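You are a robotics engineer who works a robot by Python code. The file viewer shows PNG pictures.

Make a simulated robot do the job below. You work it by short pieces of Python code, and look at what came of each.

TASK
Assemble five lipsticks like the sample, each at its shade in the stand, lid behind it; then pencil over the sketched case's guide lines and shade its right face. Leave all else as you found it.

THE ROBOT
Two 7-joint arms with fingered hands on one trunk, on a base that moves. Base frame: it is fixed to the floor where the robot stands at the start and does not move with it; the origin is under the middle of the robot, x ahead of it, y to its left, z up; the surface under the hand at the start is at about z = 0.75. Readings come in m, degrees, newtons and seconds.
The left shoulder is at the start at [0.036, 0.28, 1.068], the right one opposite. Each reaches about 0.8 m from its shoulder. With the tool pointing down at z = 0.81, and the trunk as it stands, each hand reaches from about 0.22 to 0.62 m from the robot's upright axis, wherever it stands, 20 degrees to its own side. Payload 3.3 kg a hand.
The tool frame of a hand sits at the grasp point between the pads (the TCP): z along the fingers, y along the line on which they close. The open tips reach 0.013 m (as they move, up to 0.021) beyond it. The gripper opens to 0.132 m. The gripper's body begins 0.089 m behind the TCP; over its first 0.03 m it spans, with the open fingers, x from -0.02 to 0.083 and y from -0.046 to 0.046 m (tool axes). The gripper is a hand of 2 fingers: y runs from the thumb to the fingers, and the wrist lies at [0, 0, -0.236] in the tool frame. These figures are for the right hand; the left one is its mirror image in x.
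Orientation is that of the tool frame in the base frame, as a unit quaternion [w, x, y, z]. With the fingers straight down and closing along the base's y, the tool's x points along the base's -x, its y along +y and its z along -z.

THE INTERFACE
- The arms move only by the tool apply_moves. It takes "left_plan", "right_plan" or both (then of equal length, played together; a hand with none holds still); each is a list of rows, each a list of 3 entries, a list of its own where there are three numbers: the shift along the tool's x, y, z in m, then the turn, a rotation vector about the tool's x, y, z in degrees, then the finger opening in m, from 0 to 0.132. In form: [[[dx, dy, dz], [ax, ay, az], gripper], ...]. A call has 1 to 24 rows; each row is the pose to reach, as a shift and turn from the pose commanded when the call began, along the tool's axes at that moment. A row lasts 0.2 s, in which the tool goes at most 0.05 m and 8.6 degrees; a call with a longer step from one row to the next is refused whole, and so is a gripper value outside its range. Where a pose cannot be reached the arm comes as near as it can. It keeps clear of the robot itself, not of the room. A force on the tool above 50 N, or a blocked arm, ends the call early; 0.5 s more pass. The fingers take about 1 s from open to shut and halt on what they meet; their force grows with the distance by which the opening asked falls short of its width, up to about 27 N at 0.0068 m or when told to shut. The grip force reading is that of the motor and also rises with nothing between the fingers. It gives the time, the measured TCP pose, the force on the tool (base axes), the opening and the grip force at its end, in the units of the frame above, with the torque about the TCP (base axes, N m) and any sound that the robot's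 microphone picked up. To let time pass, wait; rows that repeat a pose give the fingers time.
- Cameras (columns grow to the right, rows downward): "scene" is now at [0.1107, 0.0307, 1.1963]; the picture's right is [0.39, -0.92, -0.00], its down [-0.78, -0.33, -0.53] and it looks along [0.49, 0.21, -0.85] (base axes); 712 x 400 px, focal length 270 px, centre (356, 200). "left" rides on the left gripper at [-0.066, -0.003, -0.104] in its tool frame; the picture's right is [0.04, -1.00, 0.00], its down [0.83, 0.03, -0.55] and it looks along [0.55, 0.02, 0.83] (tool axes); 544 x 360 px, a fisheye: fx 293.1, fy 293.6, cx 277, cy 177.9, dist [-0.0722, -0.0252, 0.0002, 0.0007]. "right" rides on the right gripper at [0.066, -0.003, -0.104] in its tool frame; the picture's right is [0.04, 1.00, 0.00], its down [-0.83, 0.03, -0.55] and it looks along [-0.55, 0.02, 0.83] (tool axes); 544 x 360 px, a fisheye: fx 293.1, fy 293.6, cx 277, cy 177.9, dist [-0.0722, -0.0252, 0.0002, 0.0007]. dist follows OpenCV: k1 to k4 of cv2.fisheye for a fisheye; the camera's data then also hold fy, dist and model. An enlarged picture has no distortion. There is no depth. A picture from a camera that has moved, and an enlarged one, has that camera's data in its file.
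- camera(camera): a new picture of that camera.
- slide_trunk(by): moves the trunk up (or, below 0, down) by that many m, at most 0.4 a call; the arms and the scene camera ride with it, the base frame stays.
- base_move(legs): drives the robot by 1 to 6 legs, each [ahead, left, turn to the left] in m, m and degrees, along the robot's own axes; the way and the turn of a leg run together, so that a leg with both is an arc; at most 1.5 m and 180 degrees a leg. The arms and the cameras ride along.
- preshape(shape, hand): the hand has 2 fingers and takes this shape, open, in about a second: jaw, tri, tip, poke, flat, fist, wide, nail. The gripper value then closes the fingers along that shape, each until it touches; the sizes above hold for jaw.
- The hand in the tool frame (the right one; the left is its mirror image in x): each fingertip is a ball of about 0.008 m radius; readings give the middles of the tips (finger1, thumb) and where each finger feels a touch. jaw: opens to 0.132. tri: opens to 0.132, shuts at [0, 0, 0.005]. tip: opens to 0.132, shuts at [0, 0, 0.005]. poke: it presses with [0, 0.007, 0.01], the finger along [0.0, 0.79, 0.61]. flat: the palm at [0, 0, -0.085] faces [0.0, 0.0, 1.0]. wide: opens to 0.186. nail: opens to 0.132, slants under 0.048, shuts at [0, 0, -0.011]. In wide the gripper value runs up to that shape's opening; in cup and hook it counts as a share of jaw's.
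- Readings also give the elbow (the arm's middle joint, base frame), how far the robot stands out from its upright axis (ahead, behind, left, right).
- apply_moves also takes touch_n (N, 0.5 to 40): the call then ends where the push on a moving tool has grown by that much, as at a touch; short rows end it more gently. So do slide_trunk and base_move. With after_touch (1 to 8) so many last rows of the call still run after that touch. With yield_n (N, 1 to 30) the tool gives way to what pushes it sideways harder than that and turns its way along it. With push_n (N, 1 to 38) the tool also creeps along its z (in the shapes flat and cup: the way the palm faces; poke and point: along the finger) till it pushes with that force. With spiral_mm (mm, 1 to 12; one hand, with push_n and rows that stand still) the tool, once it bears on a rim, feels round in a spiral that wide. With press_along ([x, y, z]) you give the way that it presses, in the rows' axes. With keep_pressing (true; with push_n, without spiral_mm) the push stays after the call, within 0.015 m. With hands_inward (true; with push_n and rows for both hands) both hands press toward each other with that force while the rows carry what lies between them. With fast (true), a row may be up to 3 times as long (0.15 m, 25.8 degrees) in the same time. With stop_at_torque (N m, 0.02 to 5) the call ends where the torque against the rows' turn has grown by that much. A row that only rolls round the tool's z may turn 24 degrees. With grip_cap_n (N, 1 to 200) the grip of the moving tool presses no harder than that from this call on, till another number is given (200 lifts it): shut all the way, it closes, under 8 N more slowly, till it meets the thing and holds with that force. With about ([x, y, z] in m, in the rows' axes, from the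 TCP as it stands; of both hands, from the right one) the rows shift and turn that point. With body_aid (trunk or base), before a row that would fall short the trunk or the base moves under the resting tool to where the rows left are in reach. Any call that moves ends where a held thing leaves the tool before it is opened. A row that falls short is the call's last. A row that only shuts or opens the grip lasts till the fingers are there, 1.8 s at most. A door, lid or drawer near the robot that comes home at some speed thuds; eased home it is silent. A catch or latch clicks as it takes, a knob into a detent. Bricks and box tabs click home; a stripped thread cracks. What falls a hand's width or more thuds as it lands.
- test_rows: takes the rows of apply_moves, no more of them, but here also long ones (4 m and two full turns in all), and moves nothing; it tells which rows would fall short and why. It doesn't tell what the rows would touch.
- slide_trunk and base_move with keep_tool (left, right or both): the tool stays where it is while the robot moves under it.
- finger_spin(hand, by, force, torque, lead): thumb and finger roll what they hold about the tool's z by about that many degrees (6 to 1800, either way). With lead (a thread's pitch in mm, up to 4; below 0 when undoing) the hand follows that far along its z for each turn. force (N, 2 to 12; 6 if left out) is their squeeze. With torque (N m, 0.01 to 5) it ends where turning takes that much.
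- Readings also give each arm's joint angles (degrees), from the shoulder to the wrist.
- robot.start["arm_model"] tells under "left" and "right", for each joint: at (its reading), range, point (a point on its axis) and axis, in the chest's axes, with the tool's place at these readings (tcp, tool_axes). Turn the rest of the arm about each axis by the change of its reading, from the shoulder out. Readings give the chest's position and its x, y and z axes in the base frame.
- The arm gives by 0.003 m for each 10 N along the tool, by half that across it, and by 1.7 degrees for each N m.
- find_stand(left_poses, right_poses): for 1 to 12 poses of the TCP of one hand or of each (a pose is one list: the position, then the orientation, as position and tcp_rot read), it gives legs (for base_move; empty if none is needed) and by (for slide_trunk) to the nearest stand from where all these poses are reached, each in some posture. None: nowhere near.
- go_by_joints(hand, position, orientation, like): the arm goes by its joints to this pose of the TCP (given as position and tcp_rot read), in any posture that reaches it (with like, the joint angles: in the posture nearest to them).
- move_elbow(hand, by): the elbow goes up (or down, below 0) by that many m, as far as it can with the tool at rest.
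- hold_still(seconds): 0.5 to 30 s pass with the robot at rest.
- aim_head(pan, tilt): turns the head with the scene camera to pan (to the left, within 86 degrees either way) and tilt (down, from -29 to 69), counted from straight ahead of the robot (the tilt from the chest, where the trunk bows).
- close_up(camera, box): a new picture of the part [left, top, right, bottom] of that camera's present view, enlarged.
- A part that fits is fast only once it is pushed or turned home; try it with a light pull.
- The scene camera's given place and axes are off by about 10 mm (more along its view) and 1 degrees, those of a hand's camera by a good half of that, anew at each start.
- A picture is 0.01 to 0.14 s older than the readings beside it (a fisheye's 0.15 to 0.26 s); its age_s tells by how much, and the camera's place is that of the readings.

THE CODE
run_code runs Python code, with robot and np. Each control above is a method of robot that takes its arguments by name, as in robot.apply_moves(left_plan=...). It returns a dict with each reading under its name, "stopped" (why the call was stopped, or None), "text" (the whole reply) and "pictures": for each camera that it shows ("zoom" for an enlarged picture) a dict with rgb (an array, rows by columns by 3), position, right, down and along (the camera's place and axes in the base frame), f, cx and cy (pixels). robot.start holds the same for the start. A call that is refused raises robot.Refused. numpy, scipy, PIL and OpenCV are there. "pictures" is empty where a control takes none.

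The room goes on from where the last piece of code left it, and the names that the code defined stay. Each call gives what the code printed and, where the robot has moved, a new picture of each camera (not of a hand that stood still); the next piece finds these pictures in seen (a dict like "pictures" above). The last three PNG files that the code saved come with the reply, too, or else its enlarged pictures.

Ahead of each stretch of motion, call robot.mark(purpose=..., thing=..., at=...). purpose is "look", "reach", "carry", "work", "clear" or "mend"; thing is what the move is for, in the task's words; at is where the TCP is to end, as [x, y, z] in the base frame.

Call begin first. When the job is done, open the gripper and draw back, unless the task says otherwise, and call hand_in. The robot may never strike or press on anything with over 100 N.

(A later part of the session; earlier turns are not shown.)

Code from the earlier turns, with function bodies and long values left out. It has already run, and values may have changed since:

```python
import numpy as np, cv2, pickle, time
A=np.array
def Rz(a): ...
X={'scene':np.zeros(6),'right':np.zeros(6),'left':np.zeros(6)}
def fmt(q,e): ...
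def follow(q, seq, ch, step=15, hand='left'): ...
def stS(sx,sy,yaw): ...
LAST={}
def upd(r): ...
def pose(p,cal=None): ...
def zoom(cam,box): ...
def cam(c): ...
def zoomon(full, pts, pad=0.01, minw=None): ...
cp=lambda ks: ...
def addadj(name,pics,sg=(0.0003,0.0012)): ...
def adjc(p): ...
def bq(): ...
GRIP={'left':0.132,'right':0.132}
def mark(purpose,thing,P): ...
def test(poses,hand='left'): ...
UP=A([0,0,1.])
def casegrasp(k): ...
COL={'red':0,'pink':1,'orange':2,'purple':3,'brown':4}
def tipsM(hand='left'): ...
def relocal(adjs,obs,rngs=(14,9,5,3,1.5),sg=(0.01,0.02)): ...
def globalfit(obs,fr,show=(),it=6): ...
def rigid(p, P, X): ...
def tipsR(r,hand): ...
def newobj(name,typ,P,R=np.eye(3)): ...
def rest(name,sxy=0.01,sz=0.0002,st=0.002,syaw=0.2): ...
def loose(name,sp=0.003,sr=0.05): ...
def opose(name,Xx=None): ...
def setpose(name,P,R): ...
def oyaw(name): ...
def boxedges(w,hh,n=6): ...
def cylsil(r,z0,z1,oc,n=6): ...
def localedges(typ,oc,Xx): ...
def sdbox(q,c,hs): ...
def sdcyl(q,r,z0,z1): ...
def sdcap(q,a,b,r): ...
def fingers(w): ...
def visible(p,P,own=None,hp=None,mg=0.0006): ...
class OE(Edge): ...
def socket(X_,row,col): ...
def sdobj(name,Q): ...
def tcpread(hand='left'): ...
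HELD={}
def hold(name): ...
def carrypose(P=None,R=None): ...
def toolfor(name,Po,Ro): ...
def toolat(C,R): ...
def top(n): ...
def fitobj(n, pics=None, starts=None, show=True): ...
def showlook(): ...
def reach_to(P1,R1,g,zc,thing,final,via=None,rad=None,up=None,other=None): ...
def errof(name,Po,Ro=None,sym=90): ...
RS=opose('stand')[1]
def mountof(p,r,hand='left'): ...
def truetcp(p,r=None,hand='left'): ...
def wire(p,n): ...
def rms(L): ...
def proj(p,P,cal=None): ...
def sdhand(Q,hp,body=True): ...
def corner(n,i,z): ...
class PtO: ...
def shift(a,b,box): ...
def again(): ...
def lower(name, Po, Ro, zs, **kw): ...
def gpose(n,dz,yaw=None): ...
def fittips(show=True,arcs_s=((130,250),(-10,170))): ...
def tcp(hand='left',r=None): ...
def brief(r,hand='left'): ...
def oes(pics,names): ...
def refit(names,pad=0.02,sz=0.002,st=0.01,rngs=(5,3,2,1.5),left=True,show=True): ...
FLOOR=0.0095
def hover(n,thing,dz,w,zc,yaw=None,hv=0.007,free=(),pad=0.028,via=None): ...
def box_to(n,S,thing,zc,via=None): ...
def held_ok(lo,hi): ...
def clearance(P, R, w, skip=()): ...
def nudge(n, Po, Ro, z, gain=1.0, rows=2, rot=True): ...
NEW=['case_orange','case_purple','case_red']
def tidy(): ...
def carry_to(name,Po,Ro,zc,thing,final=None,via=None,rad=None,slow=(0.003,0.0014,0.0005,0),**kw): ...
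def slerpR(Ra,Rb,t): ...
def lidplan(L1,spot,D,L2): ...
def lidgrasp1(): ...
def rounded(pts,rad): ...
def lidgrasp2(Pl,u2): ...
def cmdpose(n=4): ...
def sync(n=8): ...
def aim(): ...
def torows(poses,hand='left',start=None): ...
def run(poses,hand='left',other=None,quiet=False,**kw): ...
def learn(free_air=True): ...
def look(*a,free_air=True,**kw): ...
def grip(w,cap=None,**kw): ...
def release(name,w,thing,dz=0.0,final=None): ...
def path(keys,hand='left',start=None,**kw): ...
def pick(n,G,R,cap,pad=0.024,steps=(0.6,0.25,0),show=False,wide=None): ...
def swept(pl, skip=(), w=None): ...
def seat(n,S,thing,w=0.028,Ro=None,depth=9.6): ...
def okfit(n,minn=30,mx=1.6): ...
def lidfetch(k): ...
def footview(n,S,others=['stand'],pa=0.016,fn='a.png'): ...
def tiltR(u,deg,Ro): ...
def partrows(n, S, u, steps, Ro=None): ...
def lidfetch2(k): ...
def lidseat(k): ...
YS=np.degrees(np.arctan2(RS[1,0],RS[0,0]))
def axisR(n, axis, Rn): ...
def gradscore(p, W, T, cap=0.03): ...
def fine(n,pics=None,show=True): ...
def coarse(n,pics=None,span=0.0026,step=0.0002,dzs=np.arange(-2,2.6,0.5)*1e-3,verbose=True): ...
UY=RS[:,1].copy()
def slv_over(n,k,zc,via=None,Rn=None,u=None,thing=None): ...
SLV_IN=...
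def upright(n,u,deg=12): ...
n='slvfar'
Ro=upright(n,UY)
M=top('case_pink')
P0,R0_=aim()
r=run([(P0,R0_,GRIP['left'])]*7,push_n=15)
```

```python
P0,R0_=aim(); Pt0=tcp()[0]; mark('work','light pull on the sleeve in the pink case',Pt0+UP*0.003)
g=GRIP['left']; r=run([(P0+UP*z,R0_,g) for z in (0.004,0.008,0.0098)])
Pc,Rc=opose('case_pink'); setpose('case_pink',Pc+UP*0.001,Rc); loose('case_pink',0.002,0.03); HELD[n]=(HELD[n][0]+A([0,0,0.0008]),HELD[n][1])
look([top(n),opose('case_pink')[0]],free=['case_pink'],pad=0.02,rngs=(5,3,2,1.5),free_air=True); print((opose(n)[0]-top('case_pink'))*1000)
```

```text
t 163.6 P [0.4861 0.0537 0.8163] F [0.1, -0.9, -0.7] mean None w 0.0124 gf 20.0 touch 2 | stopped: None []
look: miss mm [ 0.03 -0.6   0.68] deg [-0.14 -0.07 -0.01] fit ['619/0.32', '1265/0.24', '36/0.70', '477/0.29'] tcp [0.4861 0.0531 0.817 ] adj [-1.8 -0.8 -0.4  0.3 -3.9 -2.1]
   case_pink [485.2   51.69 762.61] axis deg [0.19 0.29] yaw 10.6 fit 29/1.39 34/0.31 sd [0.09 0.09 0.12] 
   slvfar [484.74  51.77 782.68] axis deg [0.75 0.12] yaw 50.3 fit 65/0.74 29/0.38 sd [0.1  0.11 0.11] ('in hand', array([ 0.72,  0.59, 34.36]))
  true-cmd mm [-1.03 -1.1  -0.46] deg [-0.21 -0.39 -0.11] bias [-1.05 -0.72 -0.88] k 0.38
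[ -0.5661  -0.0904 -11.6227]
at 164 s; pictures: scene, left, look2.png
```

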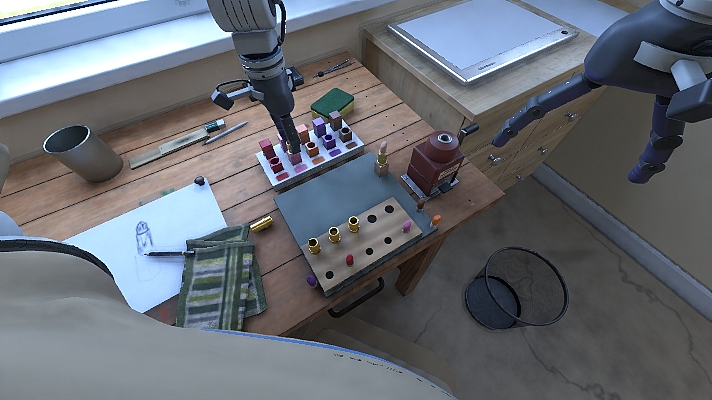

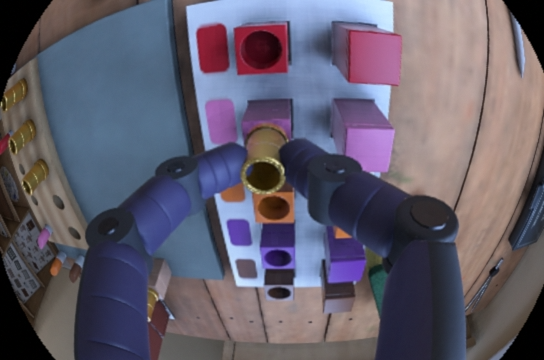

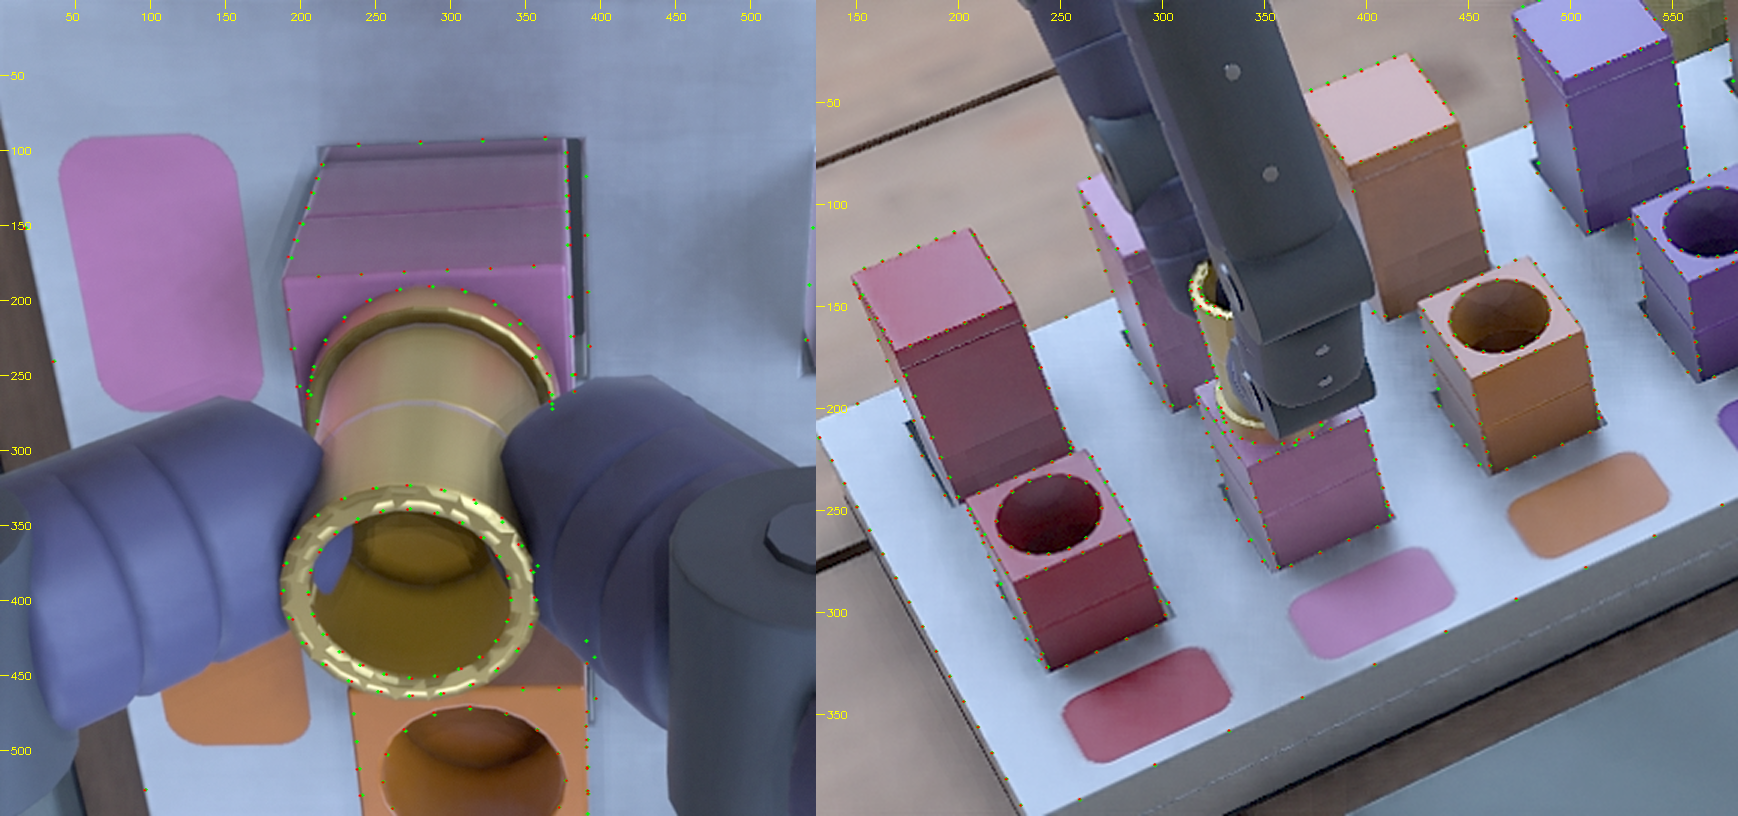

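```python
def setdown_sleeve(n,k):
    # model after release: the case stands on the socket floor, the sleeve home in it
    Pc,Rc=opose('case_'+k); Ps,_=opose(n); S0=socket(X,0,COL[k]); d=RS.T@(Ps-S0); d[:2]=np.clip(d[:2],-0.0008,0.0008); d[2]=-FLOOR
    Rc=Rz(np.radians(oyaw('case_'+k))); setpose('case_'+k,S0+RS@d,Rc); setpose(n,S0+RS@d+UP*0.020,np.eye(3)); rest('case_'+k); rest(n); NEW.extend(['case_'+k,n]); SLV[k]=n
SLV={}
release('slvfar',0.023,'sleeve in the pink case',dz=-0.0027); setdown_sleeve('slvfar','pink')
def slv_fetch(n,k,thing,zc=0.842,zc2=0.845,yaw=None,w=0.024):
    yaw=YS if yaw is None else yaw
    G,R=gpose(n,0.008,yaw); P0,R0_=aim()
    pl=path([([P0[0],P0[1],zc],R0_,None),([G[0],G[1],zc],R,w),(G+UP*0.008,R,w)],rad=[(min(0.02,(zc-P0[2])*0.45),0.03),(0.03,0.015)],v=0.012)
    sw=swept(pl); print(sw); assert sw[0][2]>0.5
    G,R=hover(n,thing,0.008,w,zc,yaw=yaw,hv=0.008,pad=0.022); tidy(); assert okfit(n)
    pick(n,G,R,20,pad=0.02); coarse(n); fine(n,show=False); assert held_ok(0.012,0.018)
    return slv_over(n,k,zc2)
M=slv_fetch('slv2','brown','right sleeve in the rack',zc=0.846)
```

```text
t 165.4 P [0.4861 0.0534 0.8139] F [0.0, -0.6, 0.0] mean None w 0.0234 gf 0.0 touch 0 | stopped: None []
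[('slvfar', 'finger', 0.8, 0), ('slv2', 'finger', 2.7, 23), ('lid_pink', 'finger', 5.1, 0), ('case_pink', 'finger', 14.4, 0), ('rack', 'finger', 20.7, 23), ('lid_red', 'finger', 22.4, 0)]
t 168.4 P [ 0.2942 -0.0035  0.8   ] F [0.1, 0.3, 0.4] mean None w 0.0249 gf 0.0 touch 0 | stopped: None []
look: miss mm [ 0.83 -0.41 -0.19] deg [0.4  0.15 0.07] fit ['500/0.34', '987/0.28', '23/0.49', '285/0.29'] tcp [ 0.2951 -0.0039  0.7998] adj [-1.2 -1.9 -1.9  3.5 -1.9 -3.1]
   slv2 [294.2   -3.4  757.55] axis deg [ 0.14 -0.16] yaw 13.8 fit 75/0.89 70/0.50 sd [0.06 0.07 0.09] 
  true-cmd mm [-0.22 -1.13 -1.07] deg [ 0.24 -0.21 -0.04] bias [-0.62 -0.93 -0.98] k 0.51
  to go [-0.52  0.9   7.26]
   case_pink [485.47  51.94 759.76] axis [ 0.02 -0.02] yaw 10.2 n 33 med 0.43 sd [0.17 0.06 0.1 ]
   slvfar [485.04  51.93 779.76] axis [0.03 0.  ] yaw -0.0 n 80 med 0.37 sd [0.14 0.07 0.1 ]
t 171.1 P [ 0.2941 -0.0034  0.7926] F [0.9, 0.3, 0.3] mean None w 0.0141 gf 20.1 touch 2 | stopped: None []
look: miss mm [0.17 0.03 0.15] deg [-0.16 -0.04  0.07] fit ['459/0.35', '999/0.29', '22/0.53', '288/0.30'] tcp [ 0.2942 -0.0034  0.7927] adj [-0.7 -1.7 -1.3  2.7 -3.4 -3.1]
   slv2 [293.67  -2.6  758.48] axis deg [ 1.17 -1.44] yaw 15.7 fit 65/0.89 58/0.39 sd [0.09 0.1  0.1 ] ('in hand', array([-1.  ,  0.43, 34.25]))
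  true-cmd mm [-0.45 -0.9  -0.83] deg [-0.05 -0.3   0.01] bias [-0.57 -0.92 -0.93] k 0.34
  coarse dz 0.0 top [ 0.1 -0.2 -0. ] foot [0.1 0.2 0. ] [np.float64(78.9), np.float64(81.0), np.float64(84.9), np.float64(88.4), np.float64(90.7), np.float64(89.8), np.float64(86.7), np.float64(82.4), np.float64(79.5), np.float64(77.5)]
  fine slv2 [293.75  -2.46 758.51] axis deg [ 1.06 -1.72] ['67/71 0.69', '56/57 0.40'] ('in hand', array([-1.13,  0.33, 34.22]))
t 174.9 P [ 0.5049 -0.0619  0.8299] F [0.6, -0.5, -0.5] mean None w 0.0141 gf 20.0 touch 2 | stopped: None []
look: miss mm [-0.69  0.07 -0.11] deg [-0.2   0.11 -0.11] fit ['426/0.43', '1311/0.24', '56/0.76', '466/0.32'] tcp [ 0.5043 -0.0619  0.8298] adj [-1.8 -1.2 -0.5 -2.9 -2.7 -3.2]
   slv2 [505.68 -69.5  796.18] axis deg [-2.44 12.17] yaw 15.3 fit 78/0.93 48/0.28 sd [0.07 0.07 0.09] ('in hand', array([-0.73,  0.26, 34.5 ]))
  true-cmd mm [-1.26 -0.85 -1.04] deg [-0.2  -0.18 -0.12] bias [-0.95 -0.88 -0.99] k 0.55
  coarse dz 0.0 top [ 0.  0. -0.] foot [ 0.  0. -0.] [np.float64(91.3), np.float64(96.4), np.float64(98.8), np.float64(98.7), np.float64(94.8)]
  fine slv2 [505.71 -69.5  796.19] axis deg [-2.48 12.17] ['77/86 0.92', '48/51 0.31'] ('in hand', array([-0.73,  0.23, 34.49]))
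  to go (stand axes) mm [0.67 0.38 0.26] tilt [-2.48 12.17]
at 175 s; pictures: scene, left, look0.png, look2.png
```

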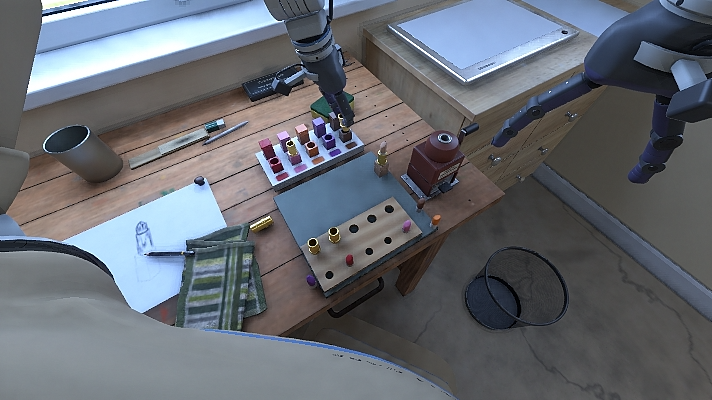

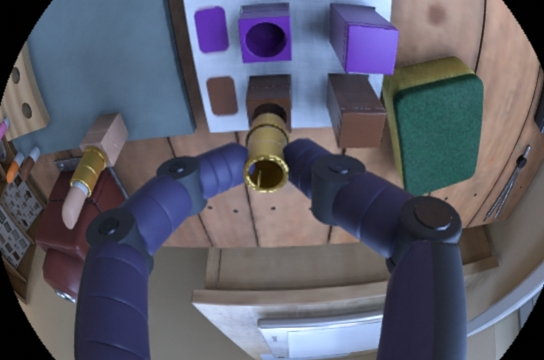

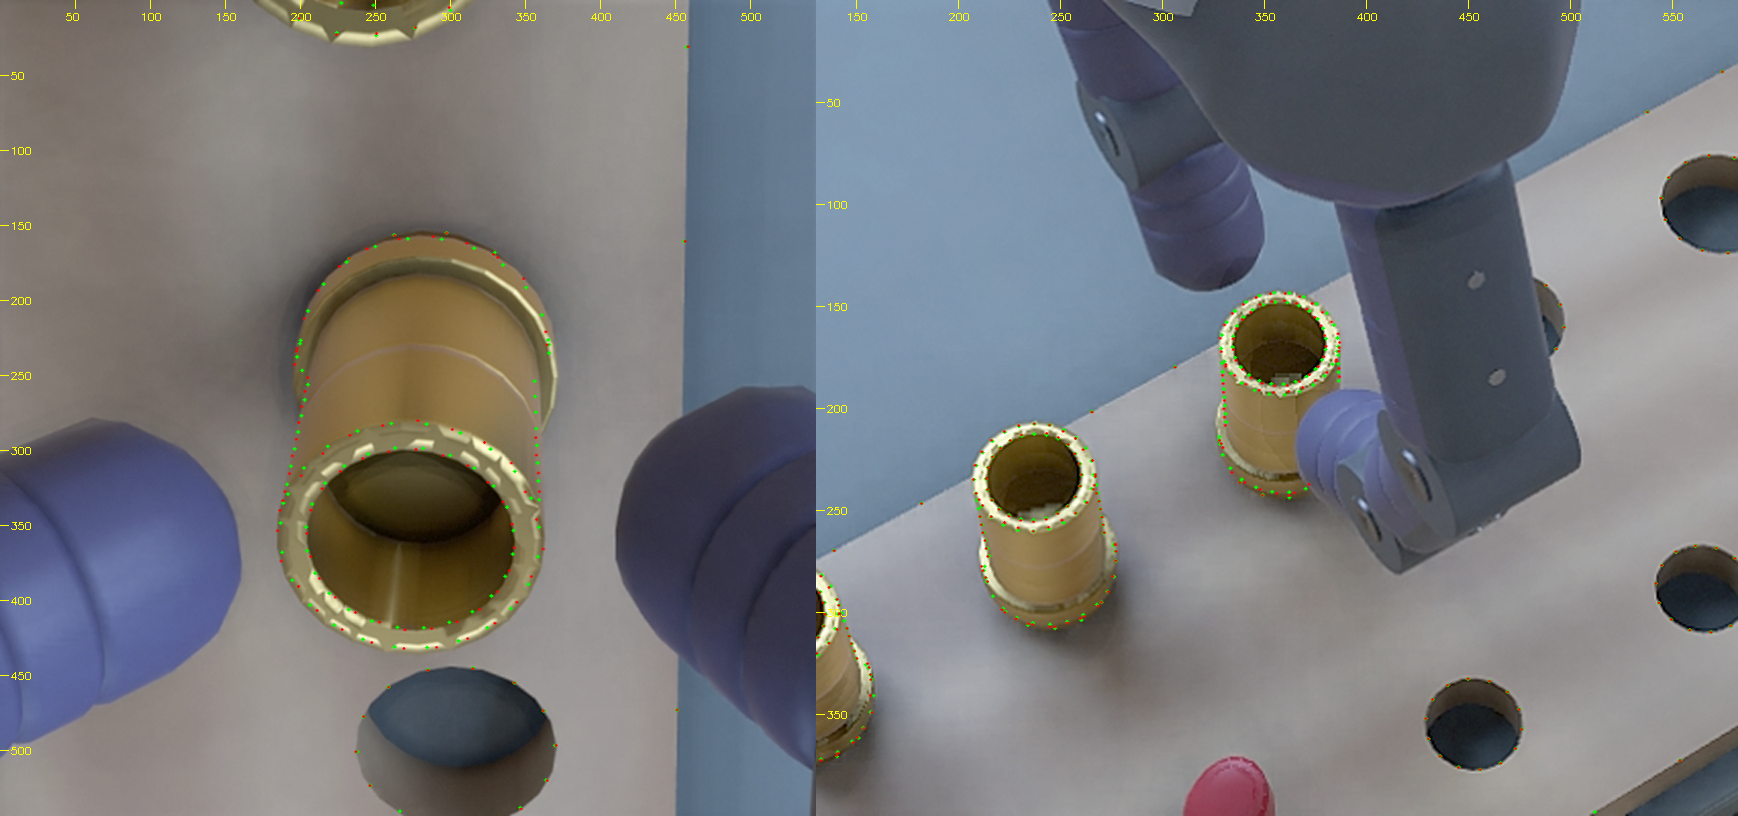

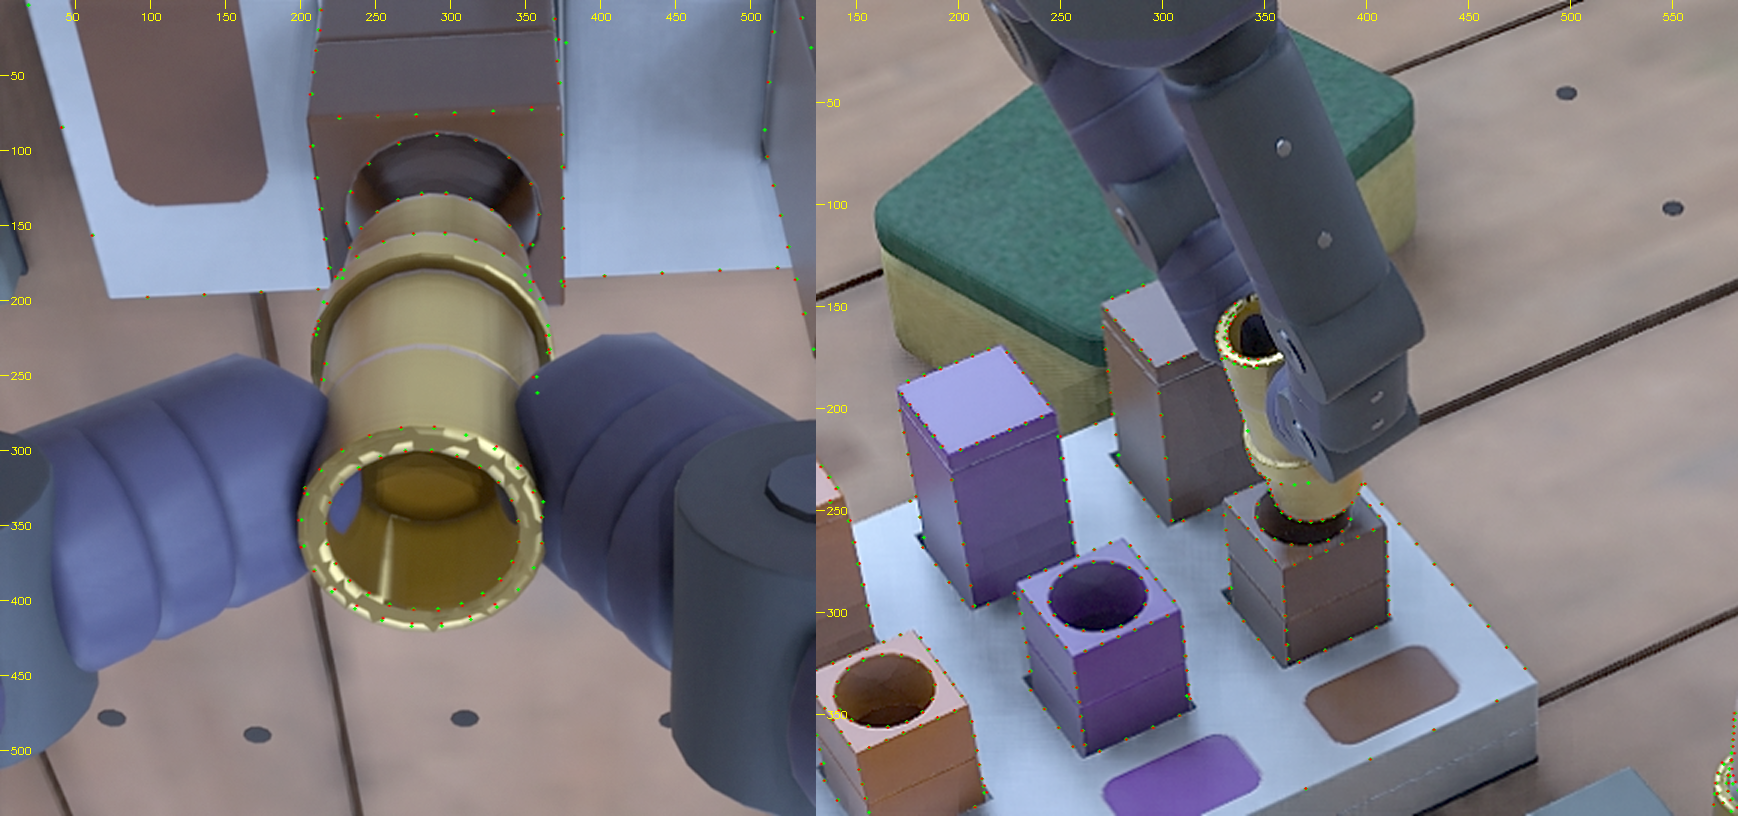

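```python
SLV_IN=[(-2.1,3.0,12),(-1.9,1.3,12),(-1.0,0.6,12),(0.2,0.1,12),(0.8,-0.6,11.5),(0.6,-1.8,9.5),(0.3,-3.2,6.5),(0.1,-4.8,3),(0,-6.0,0.8),(0,-6.6,0)]
def heard(r): return [l_ for l_ in r['text'].split('\n') if l_.startswith('heard')]
def slv_press(n,k,F=14,nrows=6,**kw):
    P0,R0_=aim(); mark('work','press the sleeve home in the %s case'%k,P0-UP*0.005)
    r=run([(P0,R0_,GRIP['left'])]*nrows,push_n=F,**kw); print('  sank',((aim()[0]-P0)*1000).round(2),heard(r))
    return any('snap' in l_ for l_ in heard(r))
def slv_letgo(n,k,w=0.024):
    P,R=aim(); M=top('case_'+k); Ro=R@HELD[n][1]; P1=toolfor(n,M-UP*0.0116,Ro)[0]; dz=(P1-P)[2]-0.0005; print('  ease off %.1f mm'%(dz*1000)); assert 0.002<dz<0.010
    mark('clear','sleeve in the %s case'%k,P+UP*dz); g=GRIP['left']
    run([(P+UP*dz*0.6,R,g),(P+UP*dz,R,g),(P+UP*dz,R,w)]); carrypose(); HELD.clear(); setdown_sleeve(n,k)
def slv_home(n,k,u=None):
    u=UY if u is None else u
    Ro=upright(n,u); M=top('case_'+k)
    r=run(partrows(n,M,u,SLV_IN,Ro),touch_n=5); carrypose(); z=(opose(n)[0]-M)[2]; print('  foot %.2f'%(z*1000))
    if z>-0.0045: print('NOT IN'); return False
    if not slv_press(n,k): print('NO SNAP'); return False
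    slv_letgo(n,k); return True
ok=slv_home('slv2','brown'); print(ok)
```

```text
t 177.9 P [ 0.506  -0.0665  0.8193] F [0.4, 0.2, 3.2] mean None w 0.0142 gf 20.0 touch 2 | stopped: None []
  foot -6.60
t 179.3 P [ 0.5063 -0.0667  0.8091] F [0.2, 1.7, 8.7] mean [0.46, 0.21, 6.0] w 0.0145 gf 20.3 touch 2 | stopped: None ['heard: snap']
  sank [  0.32  -0.21 -10.21] ['heard: snap']
  ease off 4.7 mm
t 181.0 P [ 0.5063 -0.0667  0.8138] F [0.0, 0.4, 0.0] mean None w 0.0222 gf 0.1 touch 0 | stopped: None []
True
at 181 s; pictures: scene, left
```

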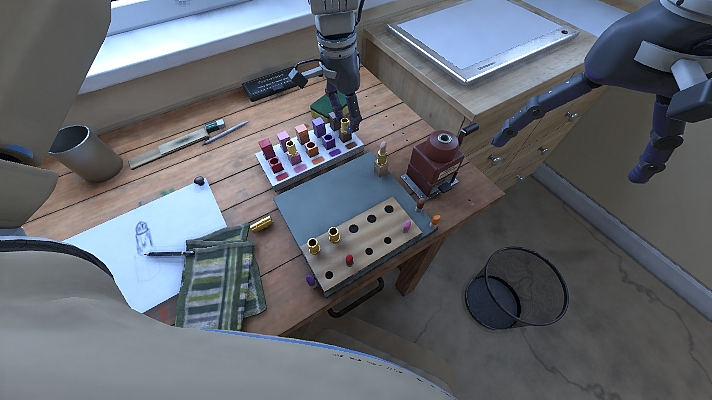

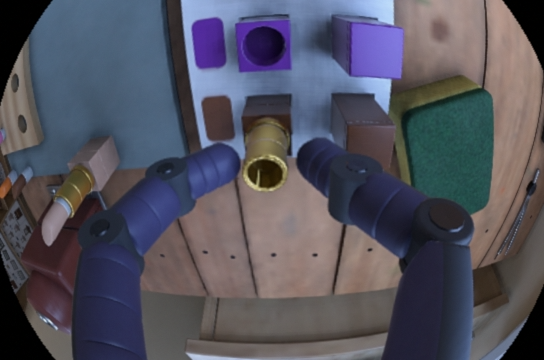

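```python
best=[]
for yw in (YS,YS+15,YS+25,YS-15,YS-25):
    G,R=gpose('slv1',0.008,yw); print(round(yw),clearance(G,R,0.024,['slv1']))
M=slv_fetch('slv1','purple','middle sleeve in the rack',zc=0.846,yaw=YS+20)
```

```text
10 [('bul_red', 4.2), ('rack', 12.6), ('slv0', 25.8)]
25 [('bul_red', 6.7), ('rack', 12.6), ('slv0', 21.3)]
35 [('bul_red', 10.8), ('rack', 12.6), ('slv0', 17.8)]
-5 [('bul_red', 6.8), ('rack', 12.6), ('slv0', 21.0)]
-15 [('bul_red', 11.0), ('rack', 12.6), ('slv0', 17.7)]
[('slv2', 'finger', 2.4, 0), ('slv1', 'finger', 2.7, 27), ('lid_brown', 'finger', 4.9, 0), ('bul_red', 'finger', 14.0, 27), ('case_brown', 'finger', 14.3, 0), ('slv0', 'finger', 19.5, 27)]
t 183.7 P [0.2878 0.0339 0.8   ] F [0.9, 0.3, -0.1] mean None w 0.0232 gf 0.0 touch 0 | stopped: None []
look: miss mm [-1.07 -0.52 -0.39] deg [ 0.08 -0.1   0.06] fit ['512/0.36', '747/0.28', '26/1.14', '202/0.30'] tcp [0.2867 0.0334 0.7996] adj [-2.  -0.5 -1.7 -0.7 -1.2  0.1]
   slv1 [287.46  34.09 757.55] axis deg [ 0.17 -0.12] yaw -18.1 fit 79/0.83 68/0.42 sd [0.06 0.07 0.1 ] 
  true-cmd mm [-2.01 -1.4  -1.38] deg [-0.06 -0.31 -0.03] bias [-1.63 -1.21 -1.24] k 0.64
  to go [-0.21 -0.84  7.08]
   case_pink [485.47  51.94 759.76] axis [ 0.02 -0.02] yaw 10.2 n 0 med 0.00 sd [2.  2.  0.1]
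   case_brown [506.24 -66.98 759.75] axis [0. 0.] yaw 9.5 n 0 med 0.00 sd [2.  2.  0.1]
   slv2 [506.24 -66.98 779.75] axis [0. 0.] yaw 0.0 n 0 med 0.00 sd [2.  2.  0.1]
t 186.4 P [0.2873 0.034  0.7926] F [-0.2, -0.6, 1.6] mean None w 0.0113 gf 20.1 touch 2 | stopped: None []
look: miss mm [-0.13 -0.    0.26] deg [ 0.11 -0.09  0.07] fit ['459/0.34', '758/0.27', '18/0.62', '204/0.29'] tcp [0.2872 0.034  0.7928] adj [-0.5 -1.1 -0.6  0.5 -4.1 -2.2]
   slv1 [287.72  34.48 758.46] axis deg [-0.79 -1.18] yaw -18.0 fit 64/0.72 69/0.30 sd [0.09 0.09 0.11] ('in hand', array([-0.14, -0.6 , 34.37]))
  true-cmd mm [-1.76 -1.22 -0.98] deg [ 0.03 -0.37  0.02] bias [-1.68 -1.22 -1.14] k 0.39
  coarse dz 0.0 top [0. 0. 0.] foot [0. 0. 0.] [np.float64(80.1), np.float64(85.1), np.float64(90.2), np.float64(93.1), np.float64(94.4), np.float64(93.3), np.float64(89.9), np.float64(85.2), np.float64(79.5), np.float64(77.7)]
  fine slv1 [287.75  34.48 758.45] axis deg [-0.85 -1.19] ['64/65 0.70', '69/69 0.31'] ('in hand', array([-0.13, -0.63, 34.37]))
t 189.9 P [ 0.4993 -0.0222  0.83  ] F [0.9, 0.0, 0.8] mean None w 0.0113 gf 20.2 touch 2 | stopped: None []
look: miss mm [ 1.1   0.75 -0.25] deg [-0.26  0.17 -0.05] fit ['484/0.40', '1295/0.25', '82/0.83', '590/0.38'] tcp [ 0.5004 -0.0215  0.8298] adj [-1.8 -0.1 -1.1 -2.3 -1.1 -2.2]
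   slv1 [501.53 -29.44 795.88] axis deg [-2.07 12.2 ] yaw -37.4 fit 78/1.04 42/0.33 sd [0.07 0.07 0.09] ('in hand', array([ 0.33, -0.65, 34.84]))
  true-cmd mm [-0.58 -0.47 -1.39] deg [-0.26 -0.17 -0.05] bias [-1.03 -0.77 -1.29] k 0.59
  coarse dz 0.5 top [-0.   0.3 -0.1] foot [-0.   0.3 -0.1] [np.float64(85.6), np.float64(88.8), np.float64(91.2), np.float64(91.4), np.float64(86.0)]
  fine slv1 [501.53 -29.44 795.87] axis deg [-2.08 12.19] ['78/79 1.04', '43/44 0.26'] ('in hand', array([ 0.33, -0.65, 34.84]))
  to go (stand axes) mm [-1.09  0.13  0.58] tilt [-2.08 12.19]
at 190 s; pictures: scene, left, look0.png, look2.png
```

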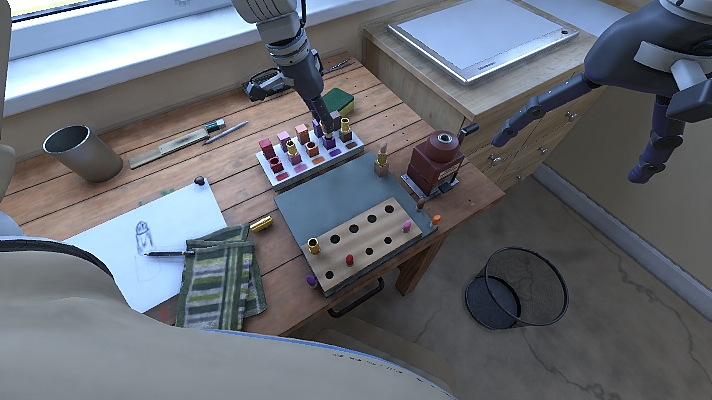

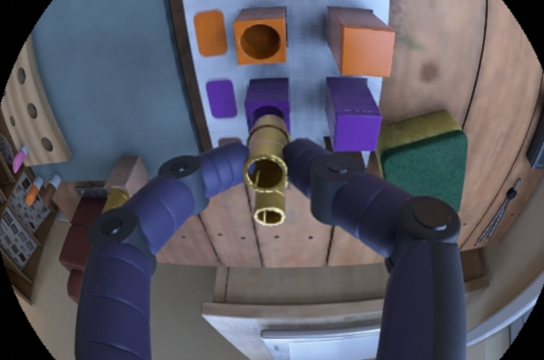

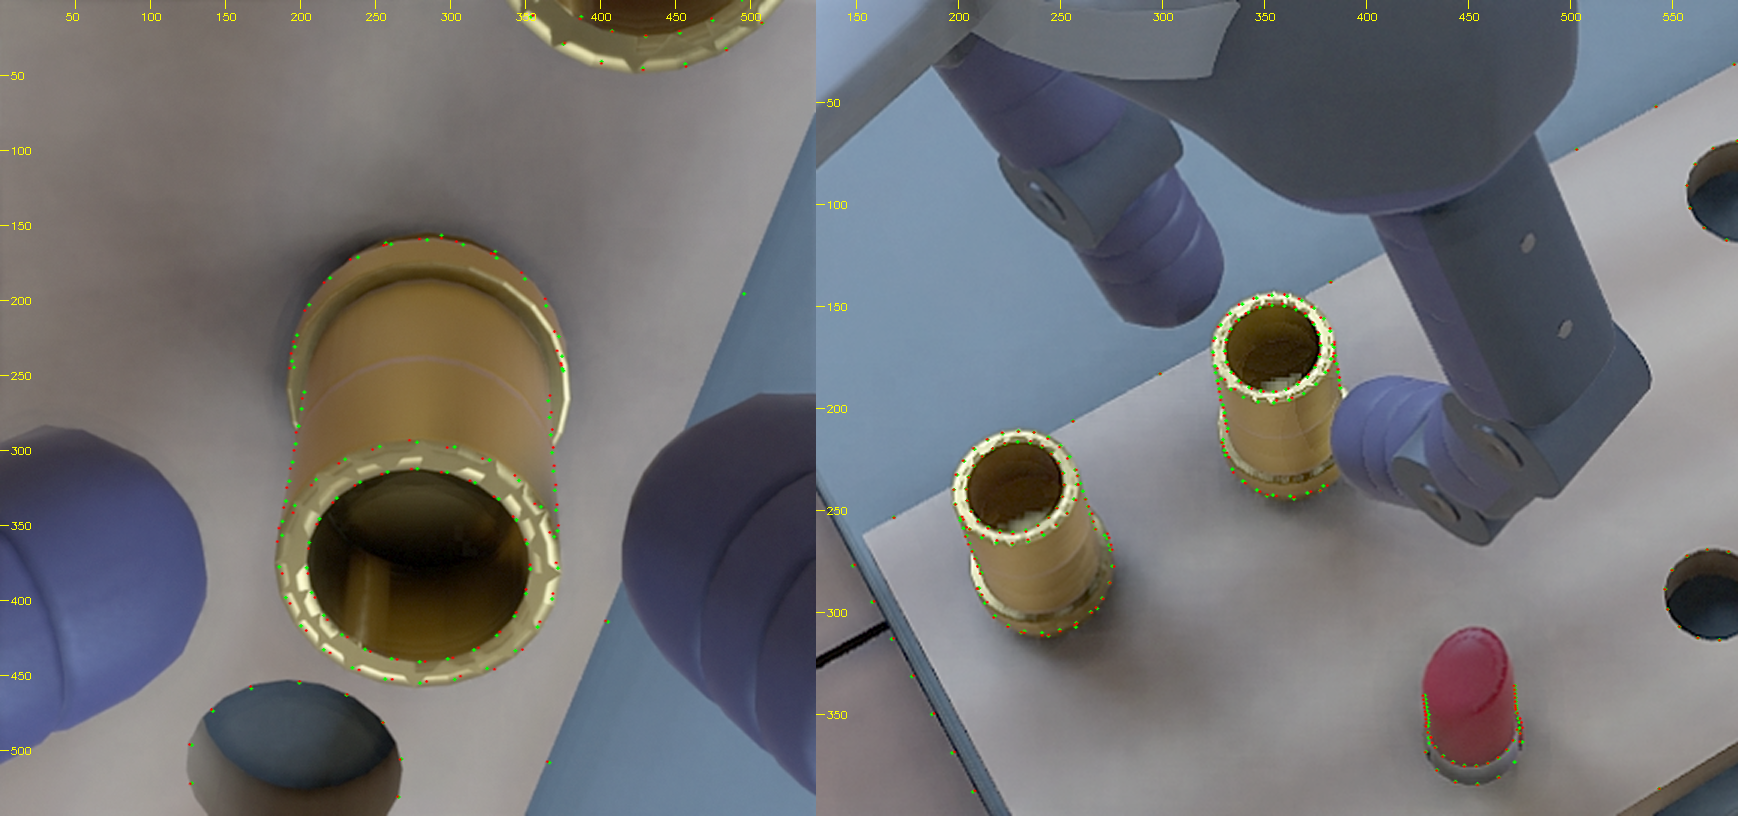

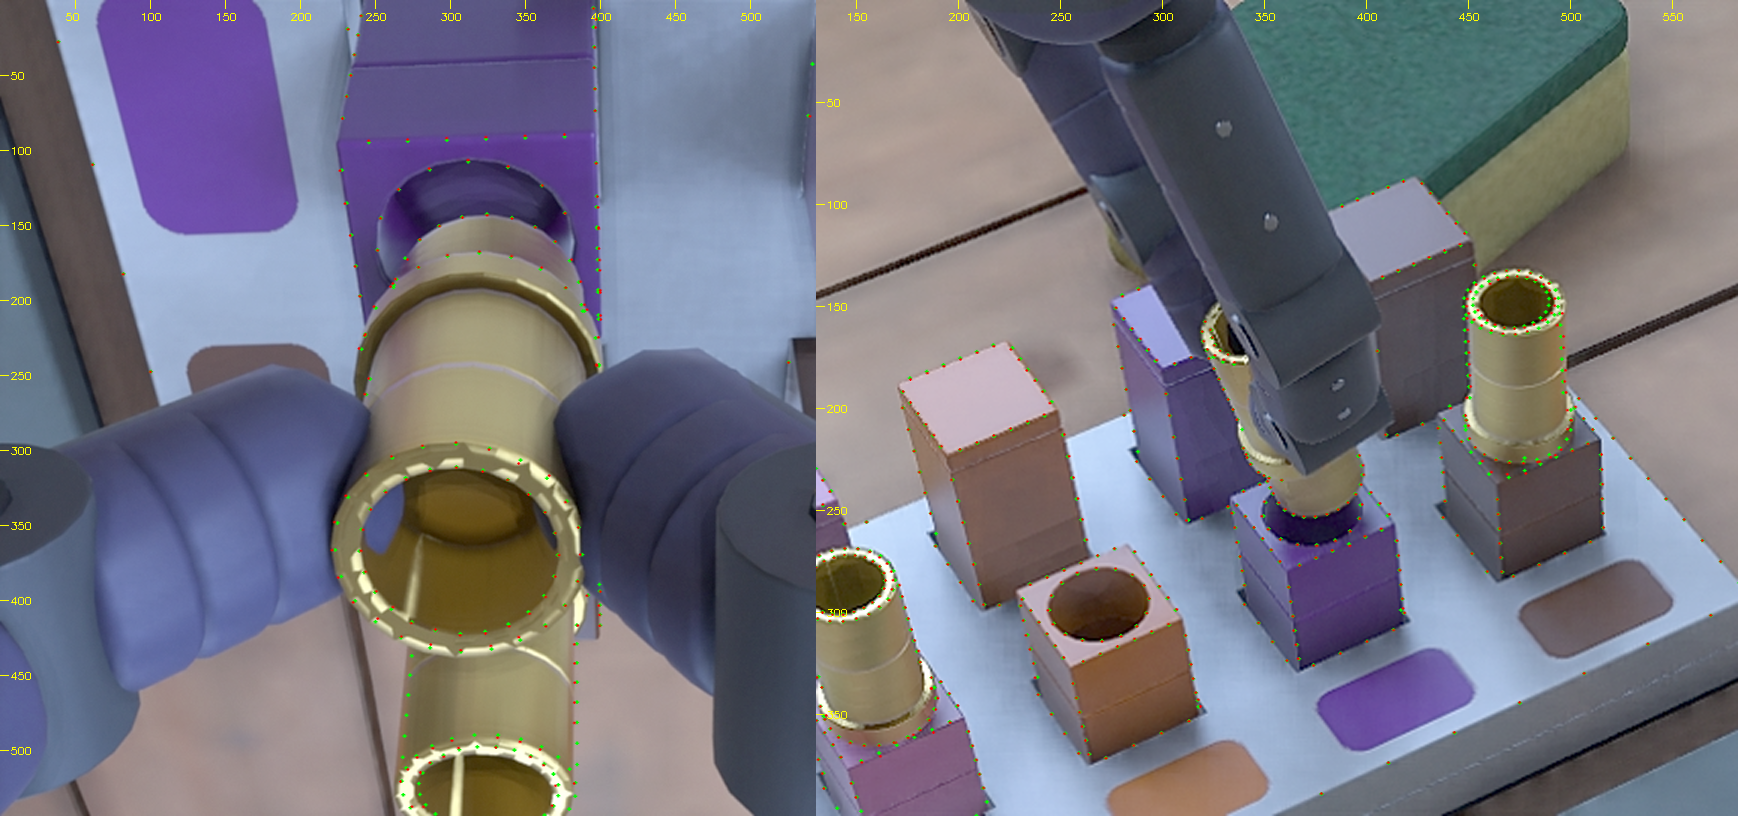

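```python
tidy(); ok=slv_home('slv1','purple'); print(ok)
if ok:
    G,R=gpose('slv0',0.008,YS); print(test([(G+UP*0.058,R,0.024),(G,R,0.024)]).split('left fingertips')[0])
    M=slv_fetch('slv0','orange','left sleeve in the rack',zc=0.846)
```

```text
case_pink [485.82  52.02 759.77] axis [ 0.02 -0.02] yaw 10.4 n 31 med 0.39 sd [0.18 0.07 0.1 ]
   case_brown [506.22 -66.99 759.75] axis [ 0.02 -0.  ] yaw 9.5 n 34 med 0.28 sd [0.16 0.08 0.1 ]
   slv2 [505.84 -67.43 779.75] axis [-0.02 -0.13] yaw -0.0 n 82 med 0.32 sd [0.15 0.08 0.1 ]
t 192.7 P [ 0.5002 -0.0268  0.8197] F [-0.8, -0.1, 3.2] mean None w 0.0113 gf 20.2 touch 2 | stopped: None []
  foot -6.60
t 194.1 P [ 0.5001 -0.027   0.809 ] F [-0.8, 1.5, 12.5] mean [-0.12, 0.36, 6.76] w 0.0113 gf 20.0 touch 2 | stopped: None ['heard: snap']
  sank [ -0.06  -0.18 -10.71] ['heard: snap']
  ease off 5.2 mm
t 195.4 P [ 0.5001 -0.027   0.8142] F [-0.1, -0.1, 0.3] mean None w 0.0252 gf 0.0 touch 0 | stopped: None []
True
every row is in reach

[('slv1', 'finger', 2.4, 0), ('slv0', 'finger', 2.7, 27), ('lid_purple', 'finger', 4.1, 0), ('case_purple', 'finger', 14.7, 0), ('rack', 'finger', 20.7, 27), ('lid_brown', 'finger', 23.7, 0)]
t 198.5 P [0.2812 0.0714 0.8002] F [-0.2, -0.5, 0.6] mean None w 0.0252 gf 0.1 touch 0 | stopped: None []
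look: miss mm [ 0.07  0.62 -0.24] deg [ 0.18 -0.13 -0.16] fit ['494/0.34', '794/0.26', '19/0.74', '128/0.20'] tcp [0.2813 0.0721 0.8   ] adj [-1.1  0.1 -1.6  2.7  0.5 -2.5]
   slv0 [281.09  71.5  757.47] axis deg [ 0.11 -0.1 ] yaw 1.2 fit 70/0.80 15/0.42 sd [0.07 0.08 0.13] 
  true-cmd mm [-0.96 -0.15 -1.52] deg [-0.01 -0.35 -0.19] bias [-0.98 -0.39 -1.43] k 0.62
  to go [0.51 0.46 7.5 ]
   case_pink [485.82  52.02 759.77] axis [ 0.02 -0.02] yaw 10.4 n 0 med 0.00 sd [2.  2.  0.1]
   case_brown [505.97 -66.93 759.75] axis [ 0.04 -0.01] yaw 9.4 n 33 med 0.28 sd [0.16 0.08 0.1 ]
   case_purple [500.38 -27.41 759.75] axis [0.01 0.02] yaw 9.5 n 31 med 0.40 sd [0.17 0.07 0.1 ]
   slv1 [499.95 -27.91 779.75] axis [ 0.02 -0.11] yaw -0.0 n 79 med 0.38 sd [0.15 0.08 0.1 ]
t 201.1 P [0.2809 0.0715 0.7925] F [-0.9, -0.8, -0.3] mean None w 0.0121 gf 9.0 touch 2 | stopped: None []
look: miss mm [ 0.13 -0.08  0.27] deg [ 0.06 -0.22 -0.1 ] fit ['474/0.35', '804/0.25', '18/1.04', '126/0.20'] tcp [0.2811 0.0714 0.7928] adj [-1.2 -0.7 -0.9 -0.3 -1.3 -3. ]
   slv0 [280.9   70.86 757.81] axis deg [0.56 1.82] yaw 1.4 fit 46/1.30 10/0.94 sd [0.12 0.11 0.23] ('in hand', array([ 0.53,  0.4 , 34.94]))
  true-cmd mm [-0.86 -0.47 -1.16] deg [-0.   -0.53 -0.24] bias [-0.94 -0.42 -1.33] k 0.39
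  coarse dz 2.0 top [-0.7  2.6 -0.1] foot [ 0.6  0.6 -0. ] [np.float64(54.0), np.float64(53.6), np.float64(53.9), np.float64(56.0), np.float64(57.3), np.float64(58.0), np.float64(58.9), np.float64(58.9), np.float64(59.2), np.float64(53.1)]
  fine slv0 [281.07  71.53 759.03] axis deg [-0.49  4.18] ['64/72 1.00', '11/13 0.41'] ('in hand', array([-0.09,  0.13, 33.72]))
t 204.9 P [0.4922 0.0147 0.8299] F [0.7, -0.7, -1.6] mean None w 0.0115 gf 8.8 touch 2 | stopped: None []
look: miss mm [-1.1  -0.65  0.9 ] deg [-0.24  0.07  0.39] fit ['595/0.41', '1287/0.26', '68/0.84', '689/0.35'] tcp [0.4911 0.014  0.8308] adj [-1.5 -0.7 -1.3 -4.1 -3.8 -0.7]
   slv0 [491.98  10.27 796.54] axis deg [-2.21 10.63] yaw 1.1 fit 63/1.23 51/0.40 sd [0.07 0.07 0.09] ('in hand', array([-0.94, -0.02, 34.45]))
  true-cmd mm [-2.03 -1.07 -0.43] deg [-0.26 -0.4   0.18] bias [-1.54 -0.78 -0.84] k 0.55
  coarse dz 0.0 top [ 0.2  0.4 -0.1] foot [ 0.6  0.4 -0.1] [np.float64(91.6), np.float64(92.4), np.float64(94.4), np.float64(90.6), np.float64(85.2)]
  fine slv0 [492.58  10.37 796.07] axis deg [-2.94 10.56] ['81/84 1.06', '49/53 0.44'] ('in hand', array([-1.  , -0.63, 34.92]))
  to go (stand axes) mm [ 0.47 -0.15  0.39] tilt [-2.94 10.56]
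at 205 s; pictures: scene, left, look0.png, look2.png
```

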